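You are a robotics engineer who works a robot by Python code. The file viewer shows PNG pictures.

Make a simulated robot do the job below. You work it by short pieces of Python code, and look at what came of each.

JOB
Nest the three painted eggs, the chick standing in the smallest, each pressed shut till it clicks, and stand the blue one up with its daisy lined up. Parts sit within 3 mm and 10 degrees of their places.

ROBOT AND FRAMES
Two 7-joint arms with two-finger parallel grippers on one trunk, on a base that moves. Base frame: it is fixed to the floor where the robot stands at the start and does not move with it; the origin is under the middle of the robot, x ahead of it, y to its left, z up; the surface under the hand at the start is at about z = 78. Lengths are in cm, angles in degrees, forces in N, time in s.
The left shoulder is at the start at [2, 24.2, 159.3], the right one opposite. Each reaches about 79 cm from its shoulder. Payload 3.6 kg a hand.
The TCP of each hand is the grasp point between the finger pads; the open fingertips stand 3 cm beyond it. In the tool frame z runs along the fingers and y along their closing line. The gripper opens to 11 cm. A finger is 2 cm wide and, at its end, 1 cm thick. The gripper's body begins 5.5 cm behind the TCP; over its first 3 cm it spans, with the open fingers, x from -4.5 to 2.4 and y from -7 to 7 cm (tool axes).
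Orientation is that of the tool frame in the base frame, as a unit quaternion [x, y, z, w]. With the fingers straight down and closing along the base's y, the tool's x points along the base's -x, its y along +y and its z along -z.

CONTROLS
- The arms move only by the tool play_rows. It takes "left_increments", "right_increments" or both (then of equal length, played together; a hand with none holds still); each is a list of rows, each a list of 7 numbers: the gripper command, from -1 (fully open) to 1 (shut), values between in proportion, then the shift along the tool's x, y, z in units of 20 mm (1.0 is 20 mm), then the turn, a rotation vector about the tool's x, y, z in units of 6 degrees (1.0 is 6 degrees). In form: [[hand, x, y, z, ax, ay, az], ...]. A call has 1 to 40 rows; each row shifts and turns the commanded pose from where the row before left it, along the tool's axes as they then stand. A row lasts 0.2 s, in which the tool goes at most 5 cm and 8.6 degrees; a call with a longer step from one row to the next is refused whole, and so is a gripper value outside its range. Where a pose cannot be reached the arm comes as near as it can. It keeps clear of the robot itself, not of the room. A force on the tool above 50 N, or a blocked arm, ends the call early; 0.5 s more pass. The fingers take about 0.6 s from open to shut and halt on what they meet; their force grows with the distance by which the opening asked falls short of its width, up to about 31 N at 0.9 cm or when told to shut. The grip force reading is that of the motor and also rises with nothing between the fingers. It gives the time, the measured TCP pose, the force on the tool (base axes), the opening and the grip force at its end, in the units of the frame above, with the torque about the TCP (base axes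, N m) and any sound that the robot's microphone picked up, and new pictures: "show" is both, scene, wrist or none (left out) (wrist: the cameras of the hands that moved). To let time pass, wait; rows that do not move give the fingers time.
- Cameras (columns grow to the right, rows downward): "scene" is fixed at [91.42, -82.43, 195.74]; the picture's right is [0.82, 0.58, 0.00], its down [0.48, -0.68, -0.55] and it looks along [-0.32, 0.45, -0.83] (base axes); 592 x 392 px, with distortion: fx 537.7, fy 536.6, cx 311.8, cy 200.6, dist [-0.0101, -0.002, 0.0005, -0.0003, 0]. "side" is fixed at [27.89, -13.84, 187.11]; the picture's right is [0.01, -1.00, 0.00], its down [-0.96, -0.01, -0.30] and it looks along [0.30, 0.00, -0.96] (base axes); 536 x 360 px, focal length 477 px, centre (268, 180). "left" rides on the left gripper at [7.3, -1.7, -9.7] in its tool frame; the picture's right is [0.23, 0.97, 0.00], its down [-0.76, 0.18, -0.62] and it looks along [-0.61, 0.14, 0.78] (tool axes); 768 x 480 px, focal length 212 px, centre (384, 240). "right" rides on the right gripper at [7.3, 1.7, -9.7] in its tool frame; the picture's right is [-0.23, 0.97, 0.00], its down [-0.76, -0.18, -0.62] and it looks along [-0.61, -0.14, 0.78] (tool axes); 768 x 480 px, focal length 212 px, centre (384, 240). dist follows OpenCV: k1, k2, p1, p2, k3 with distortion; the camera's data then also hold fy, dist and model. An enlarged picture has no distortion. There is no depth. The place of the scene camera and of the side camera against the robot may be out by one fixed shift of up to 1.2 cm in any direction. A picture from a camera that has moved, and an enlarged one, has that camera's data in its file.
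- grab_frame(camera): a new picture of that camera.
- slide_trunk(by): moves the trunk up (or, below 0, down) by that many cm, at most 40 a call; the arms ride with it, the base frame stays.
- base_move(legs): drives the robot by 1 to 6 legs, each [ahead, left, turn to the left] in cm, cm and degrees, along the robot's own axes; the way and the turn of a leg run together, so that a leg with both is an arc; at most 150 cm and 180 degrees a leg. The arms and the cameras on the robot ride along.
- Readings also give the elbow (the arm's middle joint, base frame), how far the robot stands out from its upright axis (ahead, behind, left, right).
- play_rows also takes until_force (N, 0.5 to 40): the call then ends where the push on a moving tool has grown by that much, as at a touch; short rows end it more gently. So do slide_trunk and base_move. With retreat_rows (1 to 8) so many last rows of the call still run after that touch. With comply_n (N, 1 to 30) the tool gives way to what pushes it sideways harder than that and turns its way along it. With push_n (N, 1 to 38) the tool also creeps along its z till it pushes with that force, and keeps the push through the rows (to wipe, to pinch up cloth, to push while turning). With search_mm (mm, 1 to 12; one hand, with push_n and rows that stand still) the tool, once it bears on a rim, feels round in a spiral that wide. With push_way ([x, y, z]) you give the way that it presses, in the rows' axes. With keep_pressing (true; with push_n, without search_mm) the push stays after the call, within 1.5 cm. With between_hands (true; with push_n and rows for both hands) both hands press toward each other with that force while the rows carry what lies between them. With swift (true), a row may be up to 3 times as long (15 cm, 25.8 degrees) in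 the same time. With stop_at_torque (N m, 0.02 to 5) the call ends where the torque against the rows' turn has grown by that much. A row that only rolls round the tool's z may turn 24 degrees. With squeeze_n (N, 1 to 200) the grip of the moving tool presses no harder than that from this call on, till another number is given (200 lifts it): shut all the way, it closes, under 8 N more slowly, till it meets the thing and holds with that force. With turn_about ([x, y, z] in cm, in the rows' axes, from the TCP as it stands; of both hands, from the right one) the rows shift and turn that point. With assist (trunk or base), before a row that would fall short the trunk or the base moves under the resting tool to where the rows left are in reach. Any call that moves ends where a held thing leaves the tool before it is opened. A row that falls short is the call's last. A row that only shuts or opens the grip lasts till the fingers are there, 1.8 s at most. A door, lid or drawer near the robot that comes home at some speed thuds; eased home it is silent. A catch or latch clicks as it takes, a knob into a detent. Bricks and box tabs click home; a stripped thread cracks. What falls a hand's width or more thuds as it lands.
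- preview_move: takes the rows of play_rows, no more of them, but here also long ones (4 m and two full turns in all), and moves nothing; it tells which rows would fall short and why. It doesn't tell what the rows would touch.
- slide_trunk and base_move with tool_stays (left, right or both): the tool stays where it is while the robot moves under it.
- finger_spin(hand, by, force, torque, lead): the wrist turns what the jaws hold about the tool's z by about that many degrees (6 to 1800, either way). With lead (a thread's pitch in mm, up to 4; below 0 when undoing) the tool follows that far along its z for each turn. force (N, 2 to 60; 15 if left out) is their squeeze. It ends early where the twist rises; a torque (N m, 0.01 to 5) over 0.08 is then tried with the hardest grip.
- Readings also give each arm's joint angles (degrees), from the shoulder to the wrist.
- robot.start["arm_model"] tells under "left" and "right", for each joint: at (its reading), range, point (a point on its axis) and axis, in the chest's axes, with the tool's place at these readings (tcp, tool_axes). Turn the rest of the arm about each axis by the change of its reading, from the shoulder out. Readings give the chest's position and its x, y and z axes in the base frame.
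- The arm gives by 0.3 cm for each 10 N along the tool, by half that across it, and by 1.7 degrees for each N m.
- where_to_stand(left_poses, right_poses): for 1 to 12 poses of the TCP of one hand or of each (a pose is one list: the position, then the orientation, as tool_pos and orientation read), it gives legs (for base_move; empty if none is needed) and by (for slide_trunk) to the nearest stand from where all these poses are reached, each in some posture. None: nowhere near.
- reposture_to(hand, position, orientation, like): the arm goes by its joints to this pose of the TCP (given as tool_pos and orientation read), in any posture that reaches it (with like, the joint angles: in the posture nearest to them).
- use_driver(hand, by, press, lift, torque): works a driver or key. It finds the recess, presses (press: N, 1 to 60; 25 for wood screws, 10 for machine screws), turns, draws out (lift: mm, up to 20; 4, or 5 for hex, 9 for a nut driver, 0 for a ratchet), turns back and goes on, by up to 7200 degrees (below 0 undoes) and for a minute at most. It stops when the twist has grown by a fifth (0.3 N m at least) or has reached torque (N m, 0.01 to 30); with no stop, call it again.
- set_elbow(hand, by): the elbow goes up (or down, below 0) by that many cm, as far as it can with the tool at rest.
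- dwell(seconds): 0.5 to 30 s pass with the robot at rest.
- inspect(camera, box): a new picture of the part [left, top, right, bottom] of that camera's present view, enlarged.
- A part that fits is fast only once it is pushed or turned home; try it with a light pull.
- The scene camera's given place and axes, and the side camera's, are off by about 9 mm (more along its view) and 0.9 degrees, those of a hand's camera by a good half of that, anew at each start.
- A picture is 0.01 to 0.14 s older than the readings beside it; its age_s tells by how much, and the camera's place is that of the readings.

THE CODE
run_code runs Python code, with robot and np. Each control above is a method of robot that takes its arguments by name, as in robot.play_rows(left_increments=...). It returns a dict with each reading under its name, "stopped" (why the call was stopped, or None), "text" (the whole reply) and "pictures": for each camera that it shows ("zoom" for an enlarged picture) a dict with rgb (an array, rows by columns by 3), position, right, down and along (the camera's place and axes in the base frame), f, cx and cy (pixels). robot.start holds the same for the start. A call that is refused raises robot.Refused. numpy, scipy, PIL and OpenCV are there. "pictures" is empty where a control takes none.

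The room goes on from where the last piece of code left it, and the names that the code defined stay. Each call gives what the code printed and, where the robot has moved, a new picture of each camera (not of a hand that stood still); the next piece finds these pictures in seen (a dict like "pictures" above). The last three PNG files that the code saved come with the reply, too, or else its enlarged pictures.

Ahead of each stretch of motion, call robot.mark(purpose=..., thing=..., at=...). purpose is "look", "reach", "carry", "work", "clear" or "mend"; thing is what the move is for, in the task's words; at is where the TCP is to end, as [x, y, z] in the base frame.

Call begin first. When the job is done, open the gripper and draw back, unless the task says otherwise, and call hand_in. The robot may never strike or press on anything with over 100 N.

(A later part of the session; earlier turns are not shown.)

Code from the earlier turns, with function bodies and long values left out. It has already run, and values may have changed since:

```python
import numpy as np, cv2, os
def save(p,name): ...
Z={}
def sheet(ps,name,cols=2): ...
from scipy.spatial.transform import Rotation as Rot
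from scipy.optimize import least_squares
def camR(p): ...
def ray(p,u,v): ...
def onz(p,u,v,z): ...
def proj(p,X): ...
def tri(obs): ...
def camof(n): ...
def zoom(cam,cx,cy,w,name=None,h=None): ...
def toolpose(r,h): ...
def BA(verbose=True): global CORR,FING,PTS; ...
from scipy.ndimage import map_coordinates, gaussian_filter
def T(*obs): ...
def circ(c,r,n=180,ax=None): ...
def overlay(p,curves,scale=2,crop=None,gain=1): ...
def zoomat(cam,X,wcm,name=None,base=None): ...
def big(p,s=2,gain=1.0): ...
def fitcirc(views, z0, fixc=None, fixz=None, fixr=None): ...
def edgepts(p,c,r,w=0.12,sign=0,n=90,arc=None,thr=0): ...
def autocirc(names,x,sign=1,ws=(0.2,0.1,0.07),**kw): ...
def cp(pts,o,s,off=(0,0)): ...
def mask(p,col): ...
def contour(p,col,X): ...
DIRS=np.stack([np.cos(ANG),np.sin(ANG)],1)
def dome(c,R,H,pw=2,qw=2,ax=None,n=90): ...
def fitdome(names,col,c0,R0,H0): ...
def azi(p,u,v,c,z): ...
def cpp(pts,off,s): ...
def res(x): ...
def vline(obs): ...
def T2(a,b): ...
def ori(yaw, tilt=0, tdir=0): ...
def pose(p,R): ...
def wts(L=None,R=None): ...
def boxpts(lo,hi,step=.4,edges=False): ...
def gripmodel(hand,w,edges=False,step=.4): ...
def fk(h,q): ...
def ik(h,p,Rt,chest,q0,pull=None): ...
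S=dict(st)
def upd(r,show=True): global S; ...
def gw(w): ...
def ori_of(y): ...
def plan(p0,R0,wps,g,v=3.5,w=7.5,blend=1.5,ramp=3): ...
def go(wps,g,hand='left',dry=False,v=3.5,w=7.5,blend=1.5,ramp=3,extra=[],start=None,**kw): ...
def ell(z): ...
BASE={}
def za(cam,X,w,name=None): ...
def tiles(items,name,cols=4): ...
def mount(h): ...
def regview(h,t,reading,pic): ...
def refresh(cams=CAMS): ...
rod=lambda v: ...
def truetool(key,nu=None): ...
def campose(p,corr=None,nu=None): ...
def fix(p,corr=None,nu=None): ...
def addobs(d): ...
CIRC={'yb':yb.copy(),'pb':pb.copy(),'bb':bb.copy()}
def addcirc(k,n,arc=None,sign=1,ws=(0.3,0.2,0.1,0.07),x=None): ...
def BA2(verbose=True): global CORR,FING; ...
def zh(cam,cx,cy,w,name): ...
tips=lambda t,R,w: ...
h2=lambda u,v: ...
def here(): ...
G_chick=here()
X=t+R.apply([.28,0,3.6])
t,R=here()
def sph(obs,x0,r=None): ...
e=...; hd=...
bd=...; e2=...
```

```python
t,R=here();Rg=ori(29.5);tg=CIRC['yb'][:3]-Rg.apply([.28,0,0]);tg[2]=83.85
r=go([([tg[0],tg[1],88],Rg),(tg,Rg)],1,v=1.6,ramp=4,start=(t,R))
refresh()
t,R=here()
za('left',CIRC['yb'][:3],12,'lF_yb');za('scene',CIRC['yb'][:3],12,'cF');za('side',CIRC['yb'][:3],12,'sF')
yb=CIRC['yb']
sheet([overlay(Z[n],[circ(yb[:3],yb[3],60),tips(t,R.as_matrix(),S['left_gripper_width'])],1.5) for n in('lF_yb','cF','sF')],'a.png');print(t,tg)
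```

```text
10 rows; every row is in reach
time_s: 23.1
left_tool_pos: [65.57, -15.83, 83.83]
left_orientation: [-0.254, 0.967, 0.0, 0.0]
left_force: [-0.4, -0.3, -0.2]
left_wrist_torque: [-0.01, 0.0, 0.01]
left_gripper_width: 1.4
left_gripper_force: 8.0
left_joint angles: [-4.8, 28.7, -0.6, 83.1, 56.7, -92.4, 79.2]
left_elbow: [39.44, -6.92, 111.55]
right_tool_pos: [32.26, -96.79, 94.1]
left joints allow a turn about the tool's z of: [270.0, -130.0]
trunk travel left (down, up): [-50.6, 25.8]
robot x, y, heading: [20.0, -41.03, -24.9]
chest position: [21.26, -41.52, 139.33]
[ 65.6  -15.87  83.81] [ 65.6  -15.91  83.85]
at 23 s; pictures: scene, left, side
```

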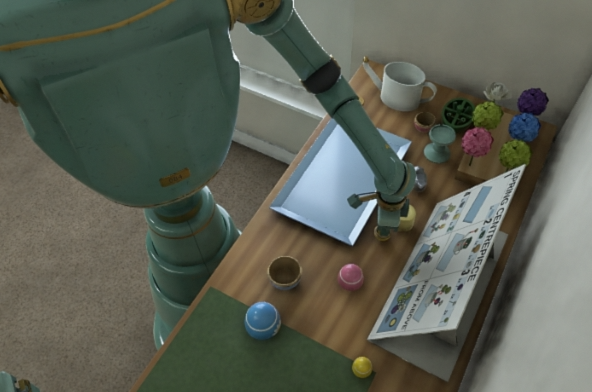

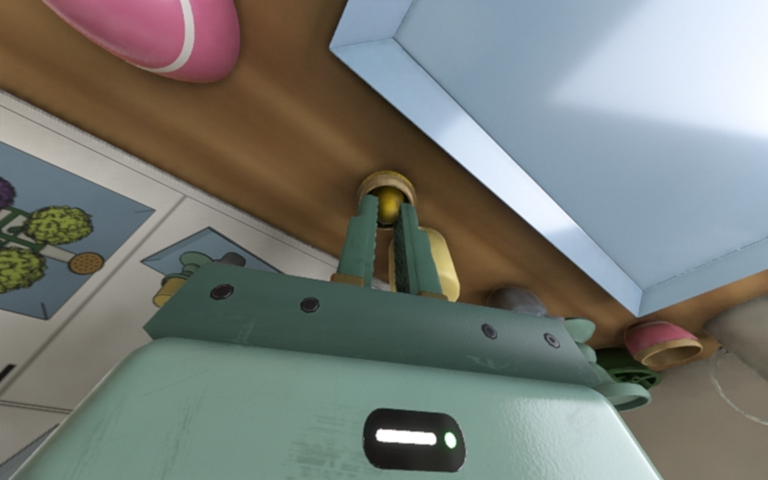

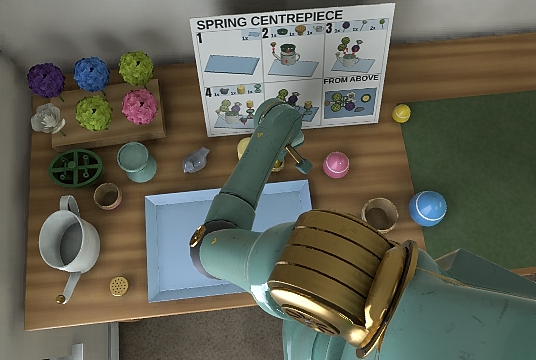

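View /workdir/runs/start0/a.png

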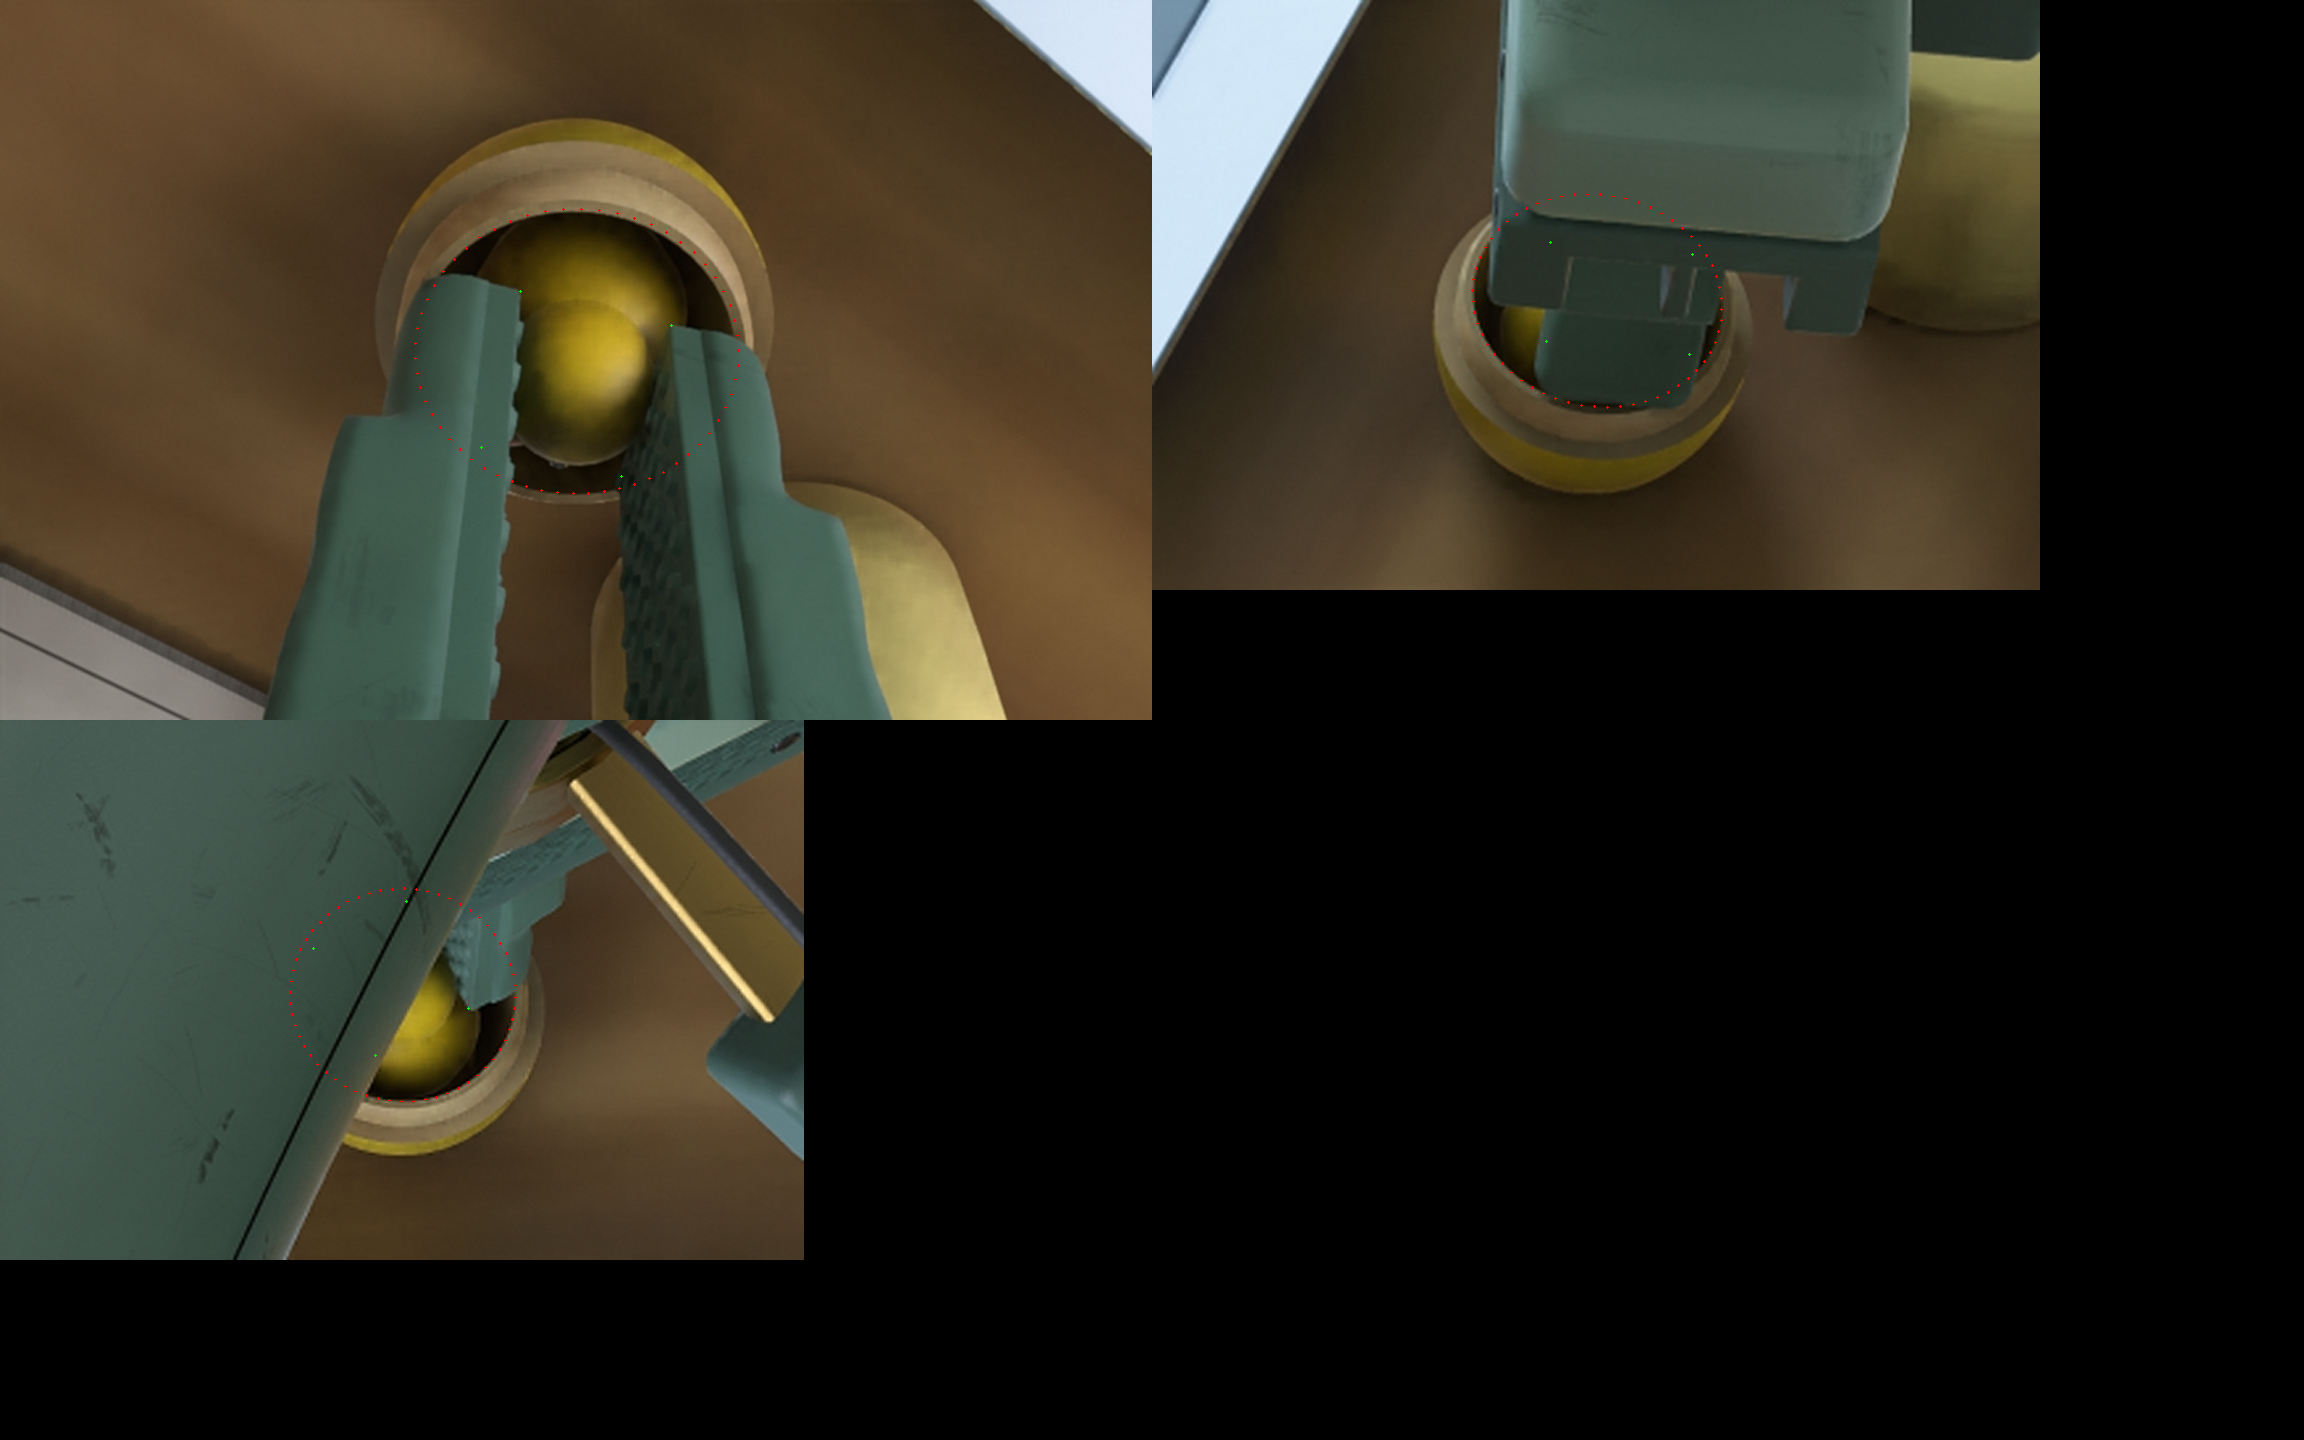

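```python
t,R=here()
robot.mark(purpose='clear',thing='chick',at=[65.6,-15.9,92.0])
rows,_,_=plan(t,R,[([t[0],t[1],92],R)],(gw(2.1),gw(5.8),0.45),v=2.5,ramp=3)
r=upd(robot.play_rows(left_increments=[[gw(2.1),0,0,0,0,0,0]]+rows))
refresh()
za('left',CIRC['yb'][:3],10,'lG_yb');za('scene',CIRC['yb'][:3],10,'cG');za('side',CIRC['yb'][:3],10,'sG')
hc=[yb[0],yb[1],78.39+2.44]
sheet([overlay(Z[n],[circ(yb[:3],yb[3],60),hc],1) for n in('lG_yb','cG','sG')],'a.png')
```

```text
time_s: 25.2
left_tool_pos: [65.64, -16.0, 92.01]
left_orientation: [-0.254, 0.967, -0.001, 0.001]
left_force: [-0.5, 0.7, -0.4]
left_wrist_torque: [-0.04, -0.01, 0.01]
left_gripper_width: 5.79
left_gripper_force: 0.0
left_joint angles: [-8.2, 33.1, 4.0, 100.2, 69.0, -110.7, 92.6]
left_elbow: [39.16, -4.3, 113.34]
right_tool_pos: [32.27, -96.79, 94.1]
left joints allow a turn about the tool's z of: [270.0, -110.0]
trunk travel left (down, up): [-50.6, 25.8]
robot x, y, heading: [20.0, -41.03, -24.9]
chest position: [21.26, -41.52, 139.33]
at 25 s; pictures: scene, left, side, a.png
```

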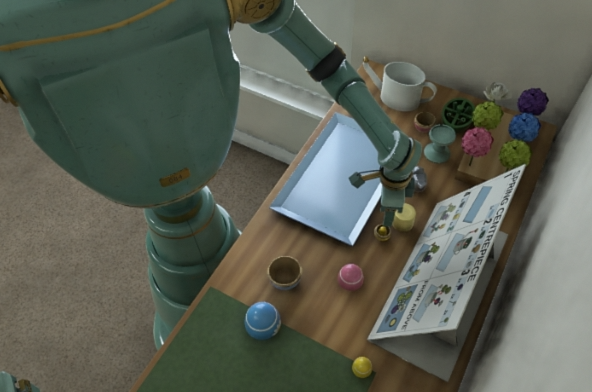

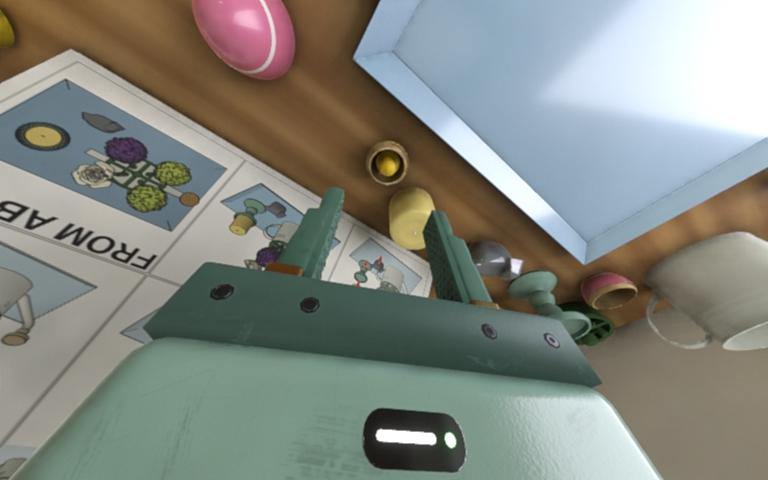

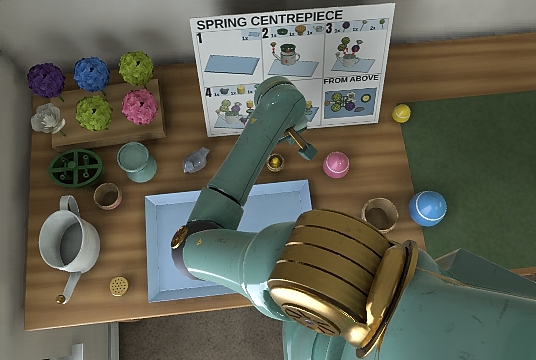

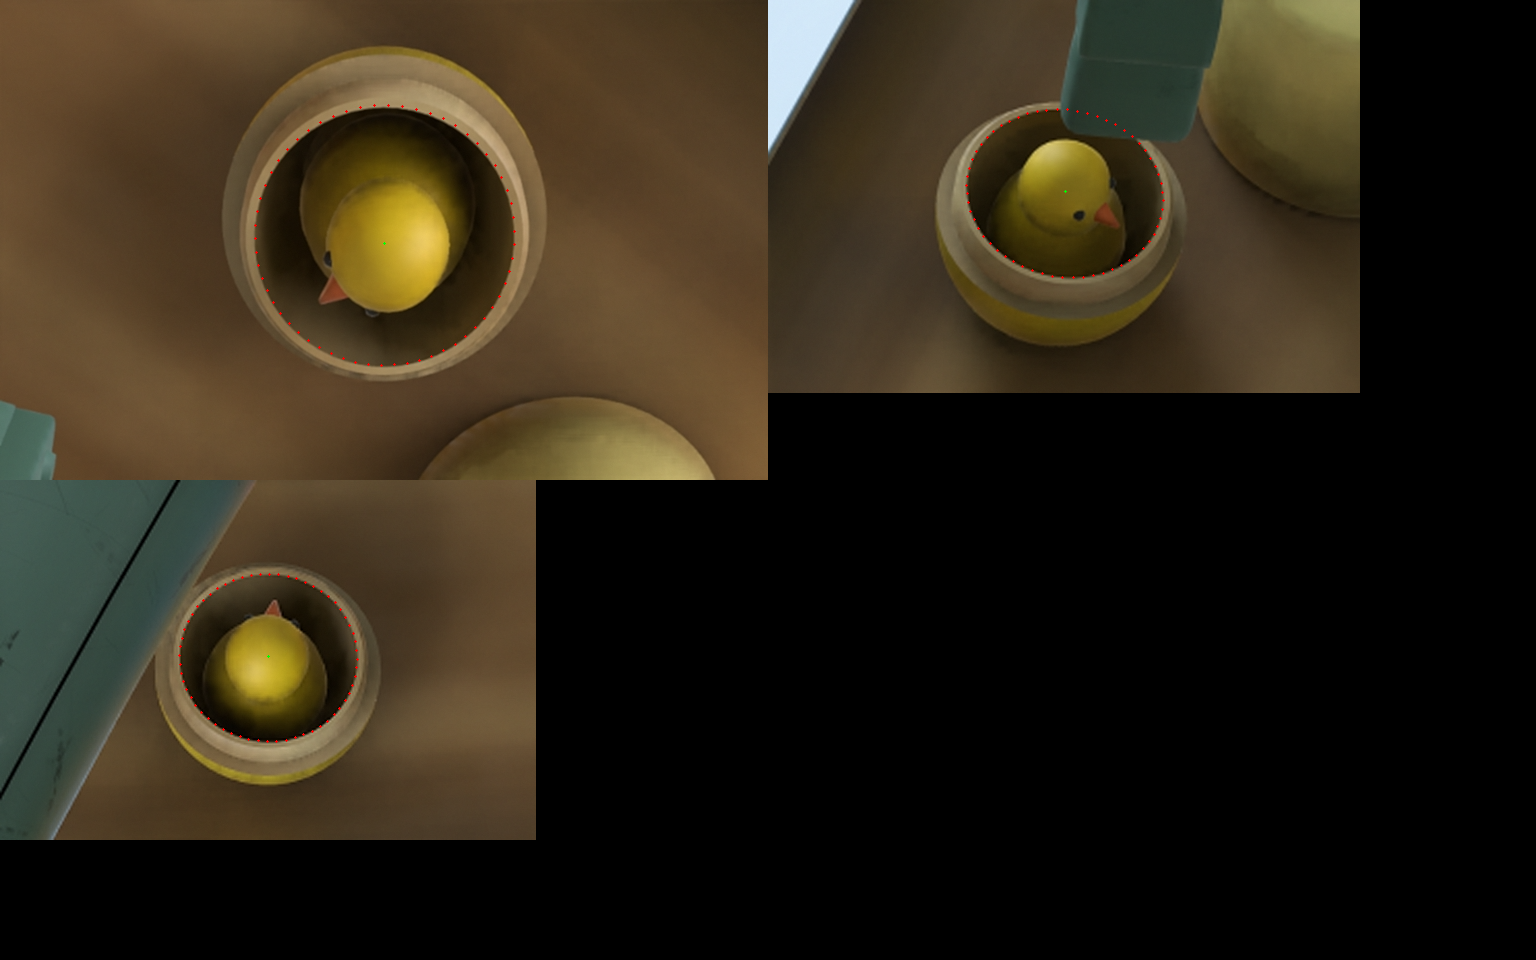

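```python
def onplane(p,u,v,P,n):
    o,d=ray(fix(p),u,v);n=np.array(n);return o+d*((np.array(P)-o)@n)/(d@n)
cpz=np.array(S['chest position'])
for u,v in [(174,178),(176,197),(177,205),(165,20)]: print(onplane(BASE['scene'],u,v,cpz,[.423,.906,0]))
ZT=78.02
def fitdome(names,col,c0,R0,H0,shape=None):
    data=[(fix(Z[n]),(contour(Z[n],col,np.array(c0)+[0,0,H0*.4])@DIRS.T).max(0)) for n in names]
    def res(x):
        D=dome(x[:3],x[3],x[4],x[5],x[6]);out=[]
        for q,s in data:
            d=(x[:3]-q['position'])@q['along']
            out.append(((proj(q,D)@DIRS.T).max(0)-s)*d/q['f'])
        ex=[(x[2]-c0[2])*1,(x[5]-2)*.02,(x[6]-2)*.02] if shape is None else [(x[2]-c0[2])*3,(x[5]-shape[0])*3,(x[6]-shape[1])*3]
        return np.concatenate(out+[ex])
    s=least_squares(res,list(c0)+[R0,H0,2,2],loss='soft_l1',f_scale=.03,bounds=([-1e3]*5+[1,1],[1e3]*5+[4,4]))
    return s.x,np.sqrt(np.mean(s.fun**2)),np.median(np.abs(s.fun))
Z['c_bt0']['t']=0.0
pt=fitdome(['s_pt','c_pt','r_pt','lA_pt','rA_pt'],'pink',[65.5,-30.6,ZT],3.1,5.3);print(pt)
bt=fitdome(['s_bt','c_bt0','r_bt','lA_bt'],'blue',[55.1,-51.6,ZT+.04],4.1,7);print(bt)
yt=fitdome(['s_yt','c_yt'],'yellow',[79.3,-47.2,ZT+.04],2.15,3.8,pt[0][5:]);print(yt)
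pt,yt,bt=pt[0],yt[0],bt[0]
for k,f in [('pb',[(Z['s_pb'],cp([(240,1080),(410,913),(290,970),(500,940),(310,1200)],(155,70),3,(0,680))),(Z['c_pb'],cp([(880,1048),(985,1018),(1130,1085),(1070,1035)],(210,110),4,(680,680)))]),('bb',[(Z['r_bb'],cp([(1065,220),(1100,265),(1165,283),(1240,258),(1281,180)],(0,0),1,(768,0))),(Z['l_bb'],cp([(388,650),(420,725),(490,782),(555,800)],(0,0),1,(0,480))),(Z['s_b'],cp([(657,875),(715,932),(610,902),(700,968)],(0,0),1,(536,720)))])]:
    print(k,'floor',fitcirc(f,78.4,fixc=CIRC[k]))
sheet([overlay(Z[n],[dome(x[:3],*x[3:],n=30)],1) for n,x in [('lA_pt',pt),('rA_pt',pt),('lA_bt',bt),('rA_bt',bt)]],'a.png',2)
print(wts([pose([*yt[:2],82.3],ori(-65)),pose([*CIRC['pb'][:2],84.8],ori(40)),pose([*CIRC['bb'][:2],86],ori(-20))]))
```

```text
[ 31.88 -46.48 110.04]
[ 21.76 -41.75  89.26]
[ 16.52 -39.3   78.23]
[ 62.89 -60.96 170.1 ]
(array([ 65.4 , -30.67,  77.99,   3.07,   5.48,   1.99,   1.72]), np.float64(0.03274404752696169), np.float64(0.01279822601928633))
(array([ 55.08, -51.58,  78.08,   4.07,   7.34,   2.25,   1.44]), np.float64(0.03036019341159534), np.float64(0.01640581508684882))
(array([ 79.28, -47.22,  78.06,   2.15,   4.11,   1.99,   1.72]), np.float64(0.027326968779765544), np.float64(0.01666664463207782))
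pb floor (array([56.08, 22.27, 78.5 ,  1.83]), 0.04154825240936974)
bb floor (array([ 52.65, -39.76,  78.77,   2.47]), 0.058322854437517495)
legs: [[0.0, 7.5, 0.0], [0.0, 0.0, -15.0]]
by: -20.0
at 25 s; pictures: scene, side, a.png
```

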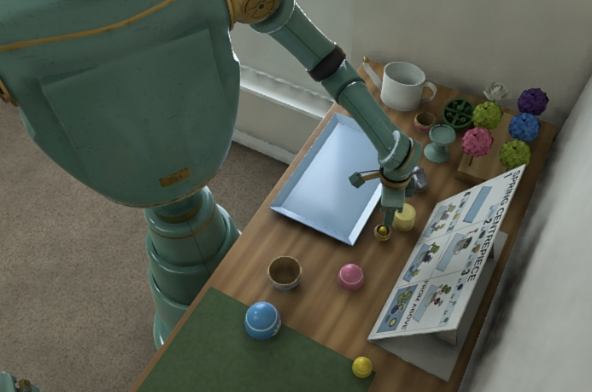

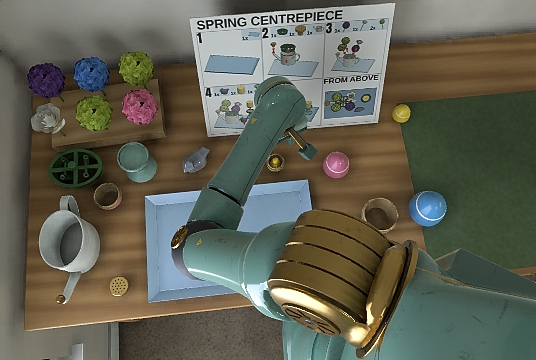

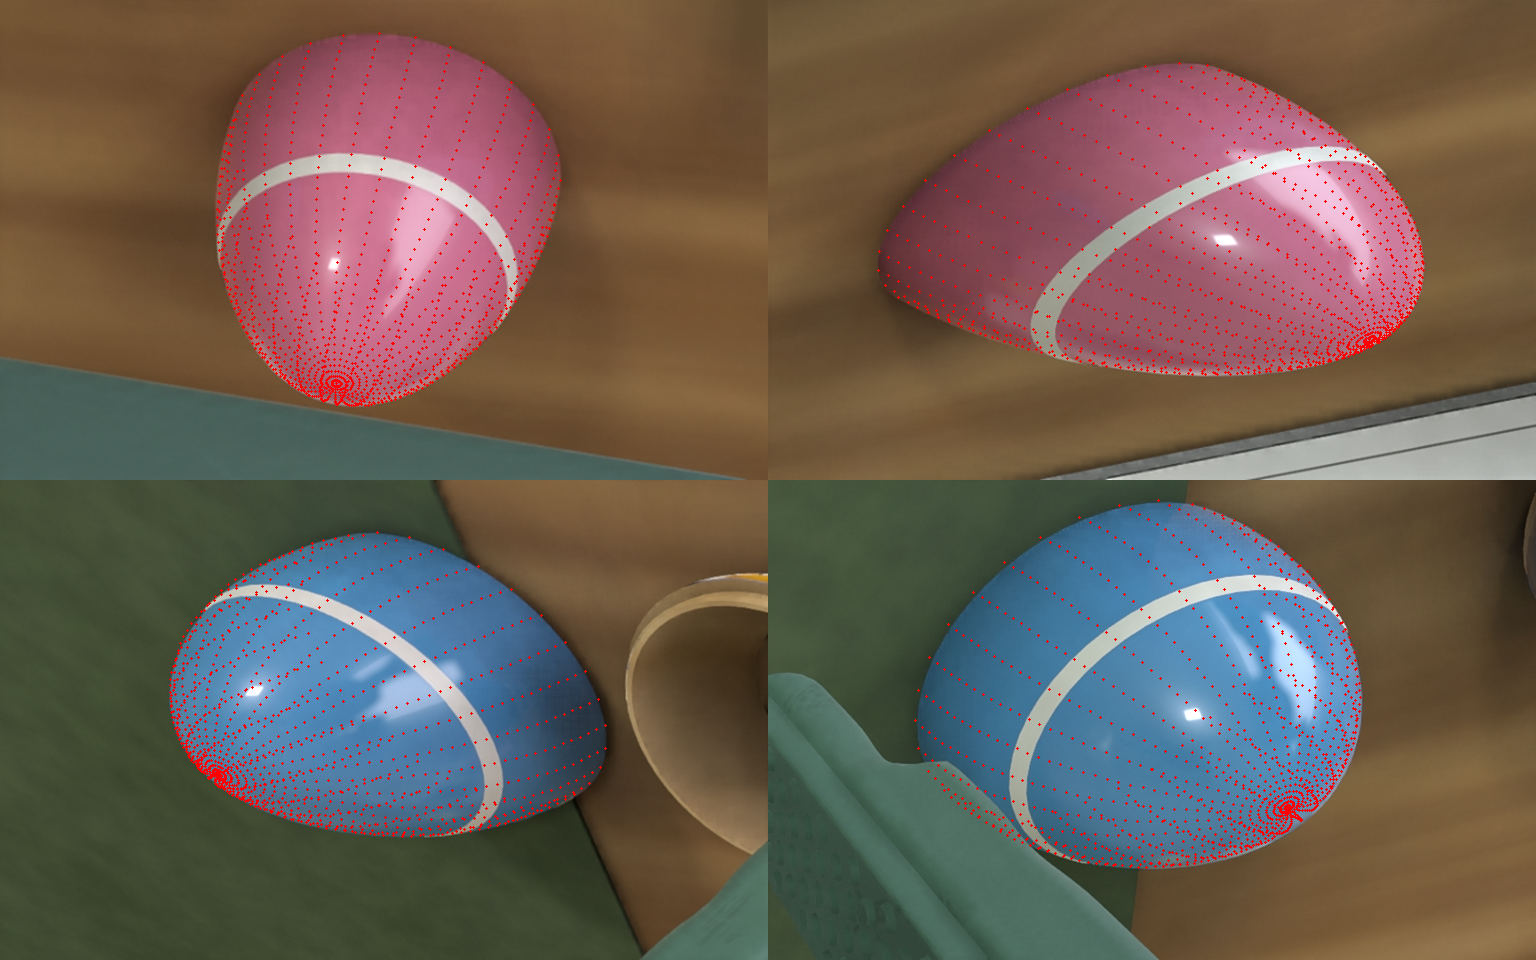

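```python
for u,v in [(230,97),(234,116),(232,130)]: print(onplane(BASE['scene'],u,v,[14.87,-24.35,139],[0,1,0]))
for n,p,y in [('yt',[*yt[:2],82.3],-65),('pb',[*CIRC['pb'][:2],84.8],40),('bb',[*CIRC['bb'][:2],86],-20),('bb',[*CIRC['bb'][:2],93],0),('bt',[*bt[:2],82],-172),('pt',[*pt[:2],82.3],-10)]:
    print(n,wts([pose(p,ori(y))]).replace('\n',' '));go([(p,y)],-1,dry=True)
```

```text
[ 27.96 -24.35 112.15]
[ 28.12 -24.35 106.28]
[ 26.56 -24.35 100.54]
yt legs: [] by: -30.0
16 rows; left hand would fall short: row 13, 14, 15, 16 (row 13: the arm is stretched; short by 2.4 cm and 6.0 degrees; the last pose is in reach with the trunk moved by -15.0 cm; with assist the robot looks for a place from which the rows are in reach)
pb legs: [[0.0, 7.5, 0.0]] by: -20.0
15 rows; every row is in reach
bb legs: [] by: 0.0
11 rows; every row is in reach
bb legs: [] by: 0.0
11 rows; every row is in reach
bt legs: [] by: -10.0
25 rows; left hand would fall short: row 14, 15, 16, 17, 18, 19, 20, 21, 22, 23, 24, 25 (row 14: the arm would meet the robot's body; short by 1.6 cm and 7.0 degrees; another posture of the arm reaches the last pose; with assist the robot looks for a place from which the rows are in reach)
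pt legs: [] by: -10.0
9 rows; every row is in reach
at 25 s; pictures: scene, side
```

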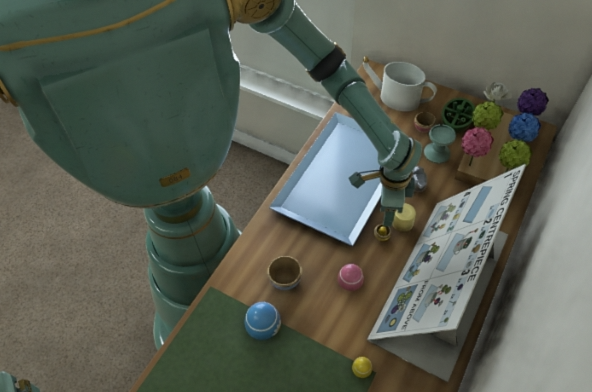

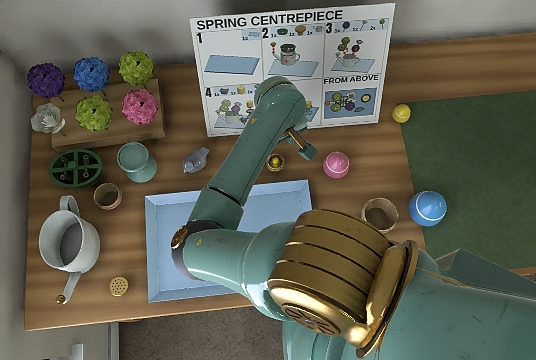

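```python
robot.mark(purpose='reach',thing='top half of the smallest (yellow) egg',at=[float(yt[0]),float(yt[1]),82.3])
r=upd(robot.slide_trunk(by=-18,tool_stays='both'))
if r['stopped'] is None:
    go([([74,-41,92],-45),([*yt[:2],91.5],-65),([*yt[:2],82.3],-65)],gw(5.8),dry=True,v=4,w=8)
    r=go([([74,-41,92],-45),([*yt[:2],91],-65),([*yt[:2],86.5],-65)],gw(5.8),v=4,w=8)
    refresh()
    za('left',yt[:3]+[0,0,1.5],12,'lH_yt');za('scene',yt[:3]+[0,0,2],14,'cH');za('side',yt[:3]+[0,0,2],14,'sH')
    sheet([overlay(Z[n],[circ(yt[:3],yt[3],60)],1) for n in('lH_yt','cH','sH')],'a.png')
```

```text
time_s: 28.4
left_tool_pos: [65.64, -16.03, 92.03]
left_orientation: [-0.253, 0.967, 0.001, 0.002]
left_force: [0.3, 0.6, 0.0]
left_wrist_torque: [0.01, 0.01, 0.01]
left_gripper_width: 5.79
left_gripper_force: 0.0
left_joint angles: [-13.5, 58.1, 18.5, 128.9, 110.9, -131.2, 126.8]
left_elbow: [45.42, 3.83, 105.28]
right_tool_pos: [32.34, -96.76, 94.27]
trunk travel left (down, up): [-32.6, 43.8]
robot x, y, heading: [20.0, -41.03, -24.9]
chest position: [24.63, -43.02, 121.16]
18 rows; every row is in reach
16 rows; every row is in reach
time_s: 32.1
left_tool_pos: [79.5, -47.14, 86.59]
left_orientation: [0.536, 0.845, -0.001, -0.001]
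left_force: [0.5, -0.5, 0.0]
left_wrist_torque: [0.0, -0.01, -0.01]
left_gripper_width: 5.79
left_gripper_force: 0.1
left_joint angles: [54.0, 17.5, -39.0, 71.5, 85.0, -127.8, 34.8]
left_elbow: [61.12, -24.85, 101.98]
right_tool_pos: [32.37, -96.71, 94.1]
left joints allow a turn about the tool's z of: [200.0, -140.0]
trunk travel left (down, up): [-32.6, 43.8]
robot x, y, heading: [20.0, -41.03, -24.9]
chest position: [24.63, -43.04, 121.15]
at 32 s; pictures: scene, left, side, a.png
```

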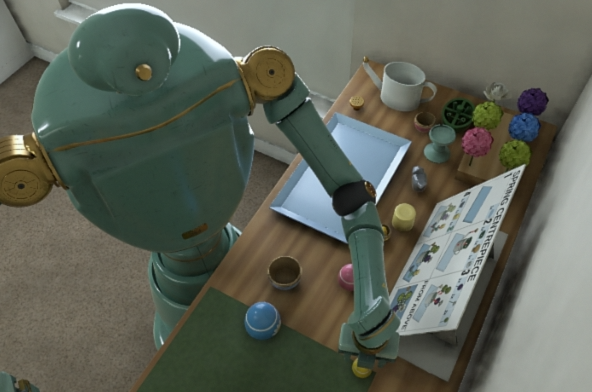

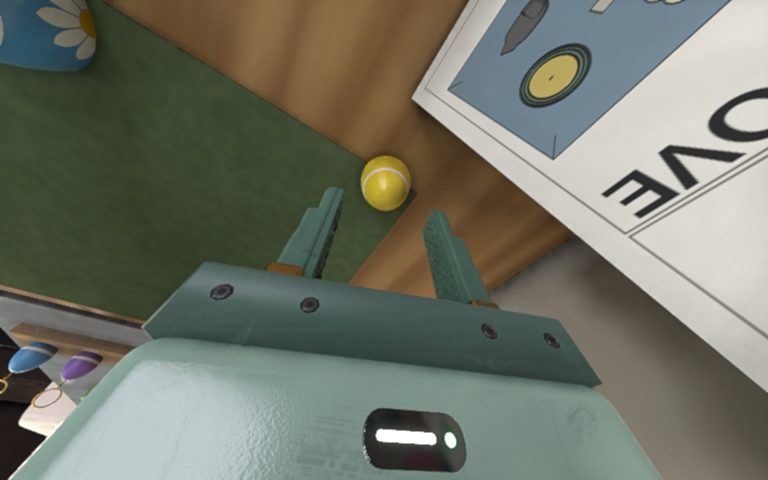

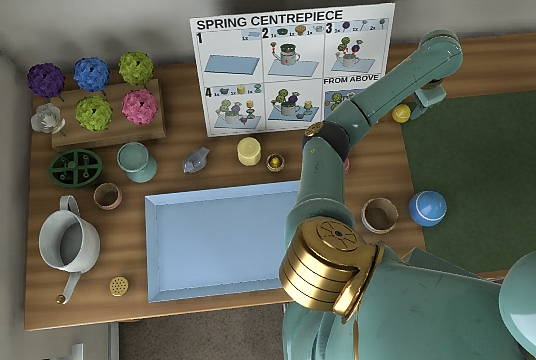

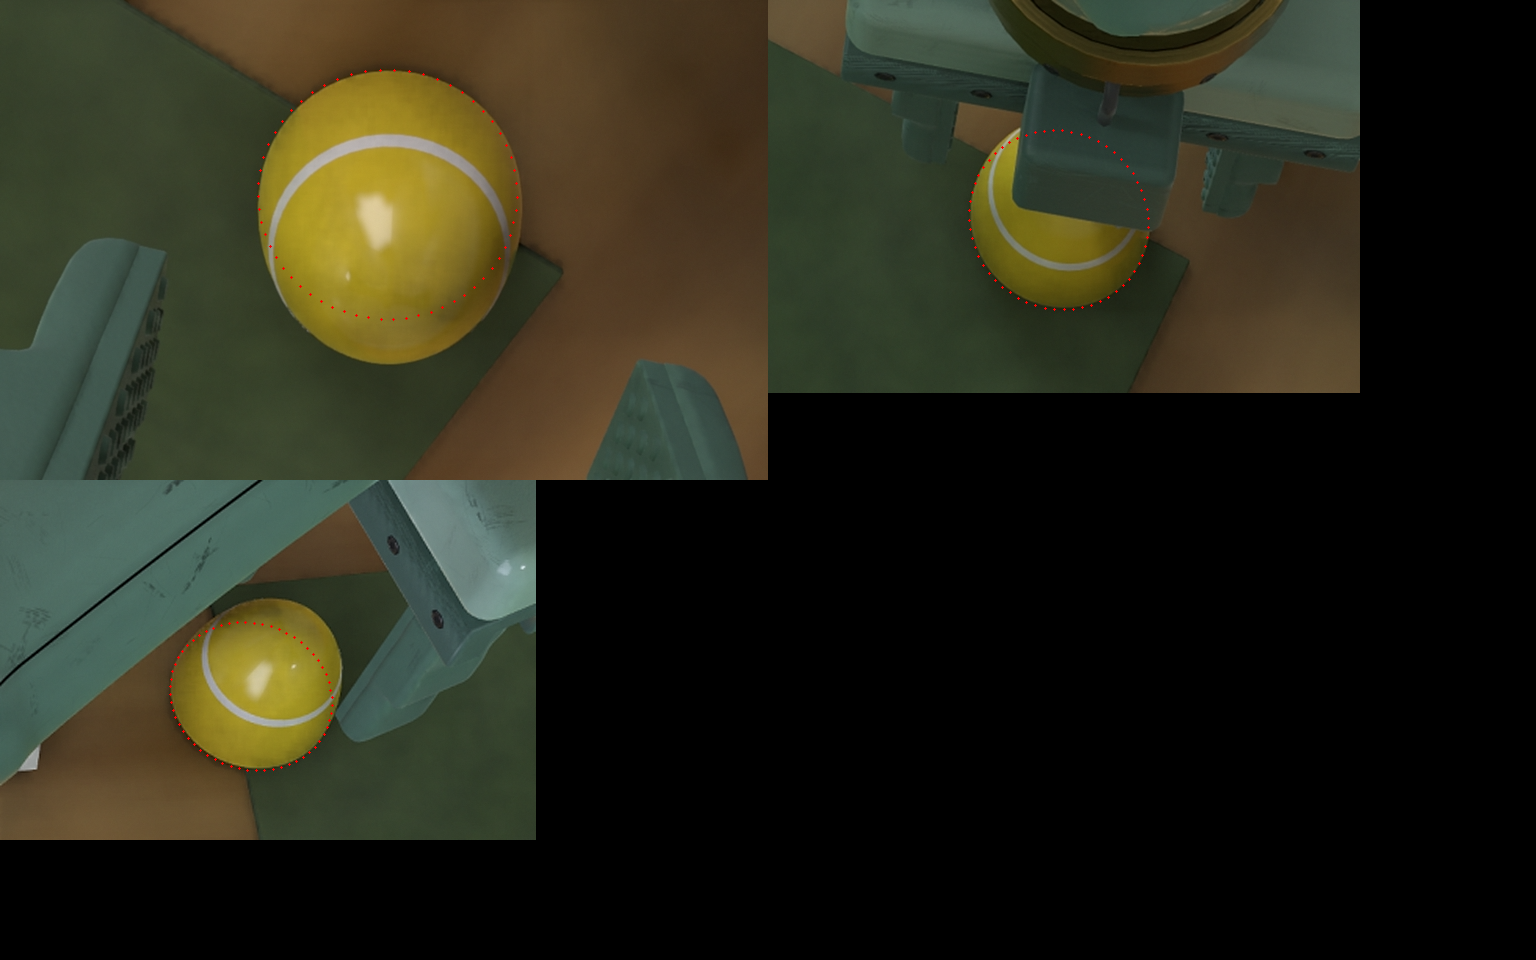

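```python
IT=tiles([('left',k,'lH_'+k) for k in ['mat2','card_br','card_br2','card_br3']],'a.png',4)
zh('left',80,50,160,'lH_daisy')
def colsig(p,col):
    im=gaussian_filter(np.asarray(p['rgb']).astype(float),(1,1,0))+4;R,G,B=im[...,0],im[...,1],im[...,2];Ssum=R+G+B
    fing=(G>1.08*R)&(B>0.78*G)&(B<1.06*G)
    fing=cv2.dilate(cv2.morphologyEx(fing.astype(np.uint8),cv2.MORPH_OPEN,np.ones((5,5),np.uint8)),np.ones((9,9),np.uint8))
    white={'yellow':B/Ssum,'pink':G/Ssum,'blue':R/Ssum}[col]
    return im,im/Ssum[...,None],white,fing
def samp(a,uv): return map_coordinates(a,[uv[:,1],uv[:,0]],order=1,mode='nearest')
def ringpts(p,col,C,w=.35):
    im,ch,white,fing=colsig(p,col);q=fix(p);H,W=white.shape;out=[];c=C.mean(0)
    uv0=proj(q,C);tn=np.roll(uv0,-1,0)-np.roll(uv0,1,0);nn=np.c_[tn[:,1],-tn[:,0]];nn/=np.linalg.norm(nn,axis=1)[:,None]
    s=q['f']/((c-q['position'])@q['along'])
    for X,u,n in zip(C,uv0,nn):
        nr=(X-c)/np.linalg.norm(X-c)*.9+[0,0,.42];vd=q['position']-X
        if nr@vd/np.linalg.norm(vd)<.42: continue
        uv=u+np.outer(np.linspace(-w,w,61)*s,n)
        if uv.min()<1 or uv[:,0].max()>W-2 or uv[:,1].max()>H-2: continue
        v=samp(white,uv);k=np.argmax(v);lo=np.percentile(v,30)
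        if v[k]-lo<.05 or samp(fing.astype(float),uv).max()>0: continue
        th=(v[k]+lo)/2;a=k;b=k
        while a>0 and v[a]>th:a-=1
        while b<60 and v[b]>th:b+=1
        if a==0 or b==60: continue
        out.append((uv[a]+uv[b])/2)
    return np.array(out).reshape(-1,2)
def hullof(uv):
    from scipy.spatial import ConvexHull
    return uv[ConvexHull(uv).vertices]
def resample(Pp,n):
    Pp=np.r_[Pp,Pp[:1]];s=np.r_[0,np.cumsum(np.linalg.norm(np.diff(Pp,axis=0),axis=1))];t=np.linspace(0,s[-1],n,endpoint=False)
    return np.c_[np.interp(t,s,Pp[:,0]),np.interp(t,s,Pp[:,1])]
def silpts(p,col,D,w=.25,thr=.004):
    im,ch,white,fing=colsig(p,col);q=fix(p);H,W=white.shape;out=[]
    uv0=resample(hullof(proj(q,D)),90);tn=np.roll(uv0,-1,0)-np.roll(uv0,1,0);nn=np.c_[tn[:,1],-tn[:,0]];nn/=np.linalg.norm(nn,axis=1)[:,None]
    s=q['f']/((D.mean(0)-q['position'])@q['along'])
    for u,n in zip(uv0,nn):
        uv=u+np.outer(np.linspace(-w,w,41)*s,n)
        if uv.min()<1 or uv[:,0].max()>W-2 or uv[:,1].max()>H-2 or samp(fing.astype(float),uv[:26]).max()>0: continue
        v=np.stack([samp(ch[...,k],uv) for k in range(3)]+[.1*np.log(samp(im.sum(2),uv))],1);g=np.linalg.norm(np.gradient(gaussian_filter(v,(1.2,0)),axis=0),axis=1)/(2*w*s/40);k=np.argmax(g)
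        if 1<k<39 and g[k]>thr: out.append(np.r_[uv[k],n])
    return np.array(out).reshape(-1,4)
SH={'yellow':np.array([2.15,4.1,2,1.72,2.2,1.75]),'pink':np.array([3.08,5.48,2,1.72,3.0,2.5]),'blue':np.array([4.08,7.3,2.2,1.5,4,3.3])}
def lidmodel(x,sh):
    ax=Rot.from_rotvec(np.radians([x[3],x[4],0]))
    return dome(x[:3],*sh[:4],ax=ax),circ(x[:3]+ax.apply([0,0,sh[4]]),sh[5],120,ax)
def distpoly(pts,C):
    A=C[None];Bv=(np.roll(C,-1,0)-C)[None];d=pts[:,None]-A;tt=np.clip((d*Bv).sum(2)/(Bv**2).sum(2),0,1);e=d-tt[...,None]*Bv
    n=np.linalg.norm(e,axis=2);k=n.argmin(1);i=np.arange(len(pts));return n[i,k]*np.sign(Bv[0,k,0]*e[i,k,1]-Bv[0,k,1]*e[i,k,0])
def fitlid(names,col,x0,shape=False,sz=.1,st_=2.,ws=(.4,.25,.15),draw=None):
    x=np.r_[x0,np.zeros(5-len(x0))];xp=x.copy();sh=SH[col].copy()
    for w in ws:
        D,C=lidmodel(x,sh);data=[(fix(Z[n]),silpts(Z[n],col,D,w),ringpts(Z[n],col,C,max(w,.3))) for n in names]
        def res(y):
            D,C=lidmodel(y,y[5:] if shape else sh);out=[]
            for q,sp_,rp in data:
                k=((y[:3]-q['position'])@q['along'])/q['f']
                if len(sp_): out.append(((proj(q,D)@sp_[:,2:].T).max(0)-(sp_[:,:2]*sp_[:,2:]).sum(1))*k)
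                if len(rp): out.append(distpoly(rp,proj(q,C))*k)
            out.append(.05*(y[2:5]-xp[2:5])/[sz,st_,st_])
            if shape: out.append(.02*(y[5:]-SH[col]))
            return np.concatenate(out)
        s=least_squares(res,np.r_[x,sh] if shape else x,loss='cauchy',f_scale=.03 if w<.3 else .08,max_nfev=30);x=s.x[:5]
        if shape: sh=s.x[5:]
    print(col,'pose',x,'shape',sh,'med',round(np.median(np.abs(s.fun)),3),[(len(a),len(b)) for _,a,b in data])
    if shape: SH[col]=sh
    if draw:
        ims=[];D,C=lidmodel(x,sh)
        for n,(q,a,b) in zip(names,data):
            im=np.ascontiguousarray(np.asarray(Z[n]['rgb']).astype(np.uint8)).copy()
            for u,v in np.r_[resample(hullof(proj(q,D)),60),proj(q,C)[::3]]: cv2.circle(im,(int(round(u)),int(round(v))),1,(255,0,0),-1)
            for u,v in np.r_[a[:,:2],b]: im[int(round(v)),int(round(u))]=(0,255,255)
            ims.append(im)
        sheet(ims,draw)
    return x
x=fitlid(['s_yt','c_yt','lH_yt'],'yellow',yt[:3],True,sz=.02,st_=.1,draw='b.png')
sheet([big(Z['lH_daisy'],1.5)],'c.png',1)
```

```text
yellow pose [ 79.29 -47.2   78.05  -0.18   0.03] shape [ 2.15  2.99  0.35 10.48  2.16  1.79] med 0.011 [(90, 55), (90, 56), (90, 47)]
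at 32 s; pictures: a.png, b.png, c.png
```

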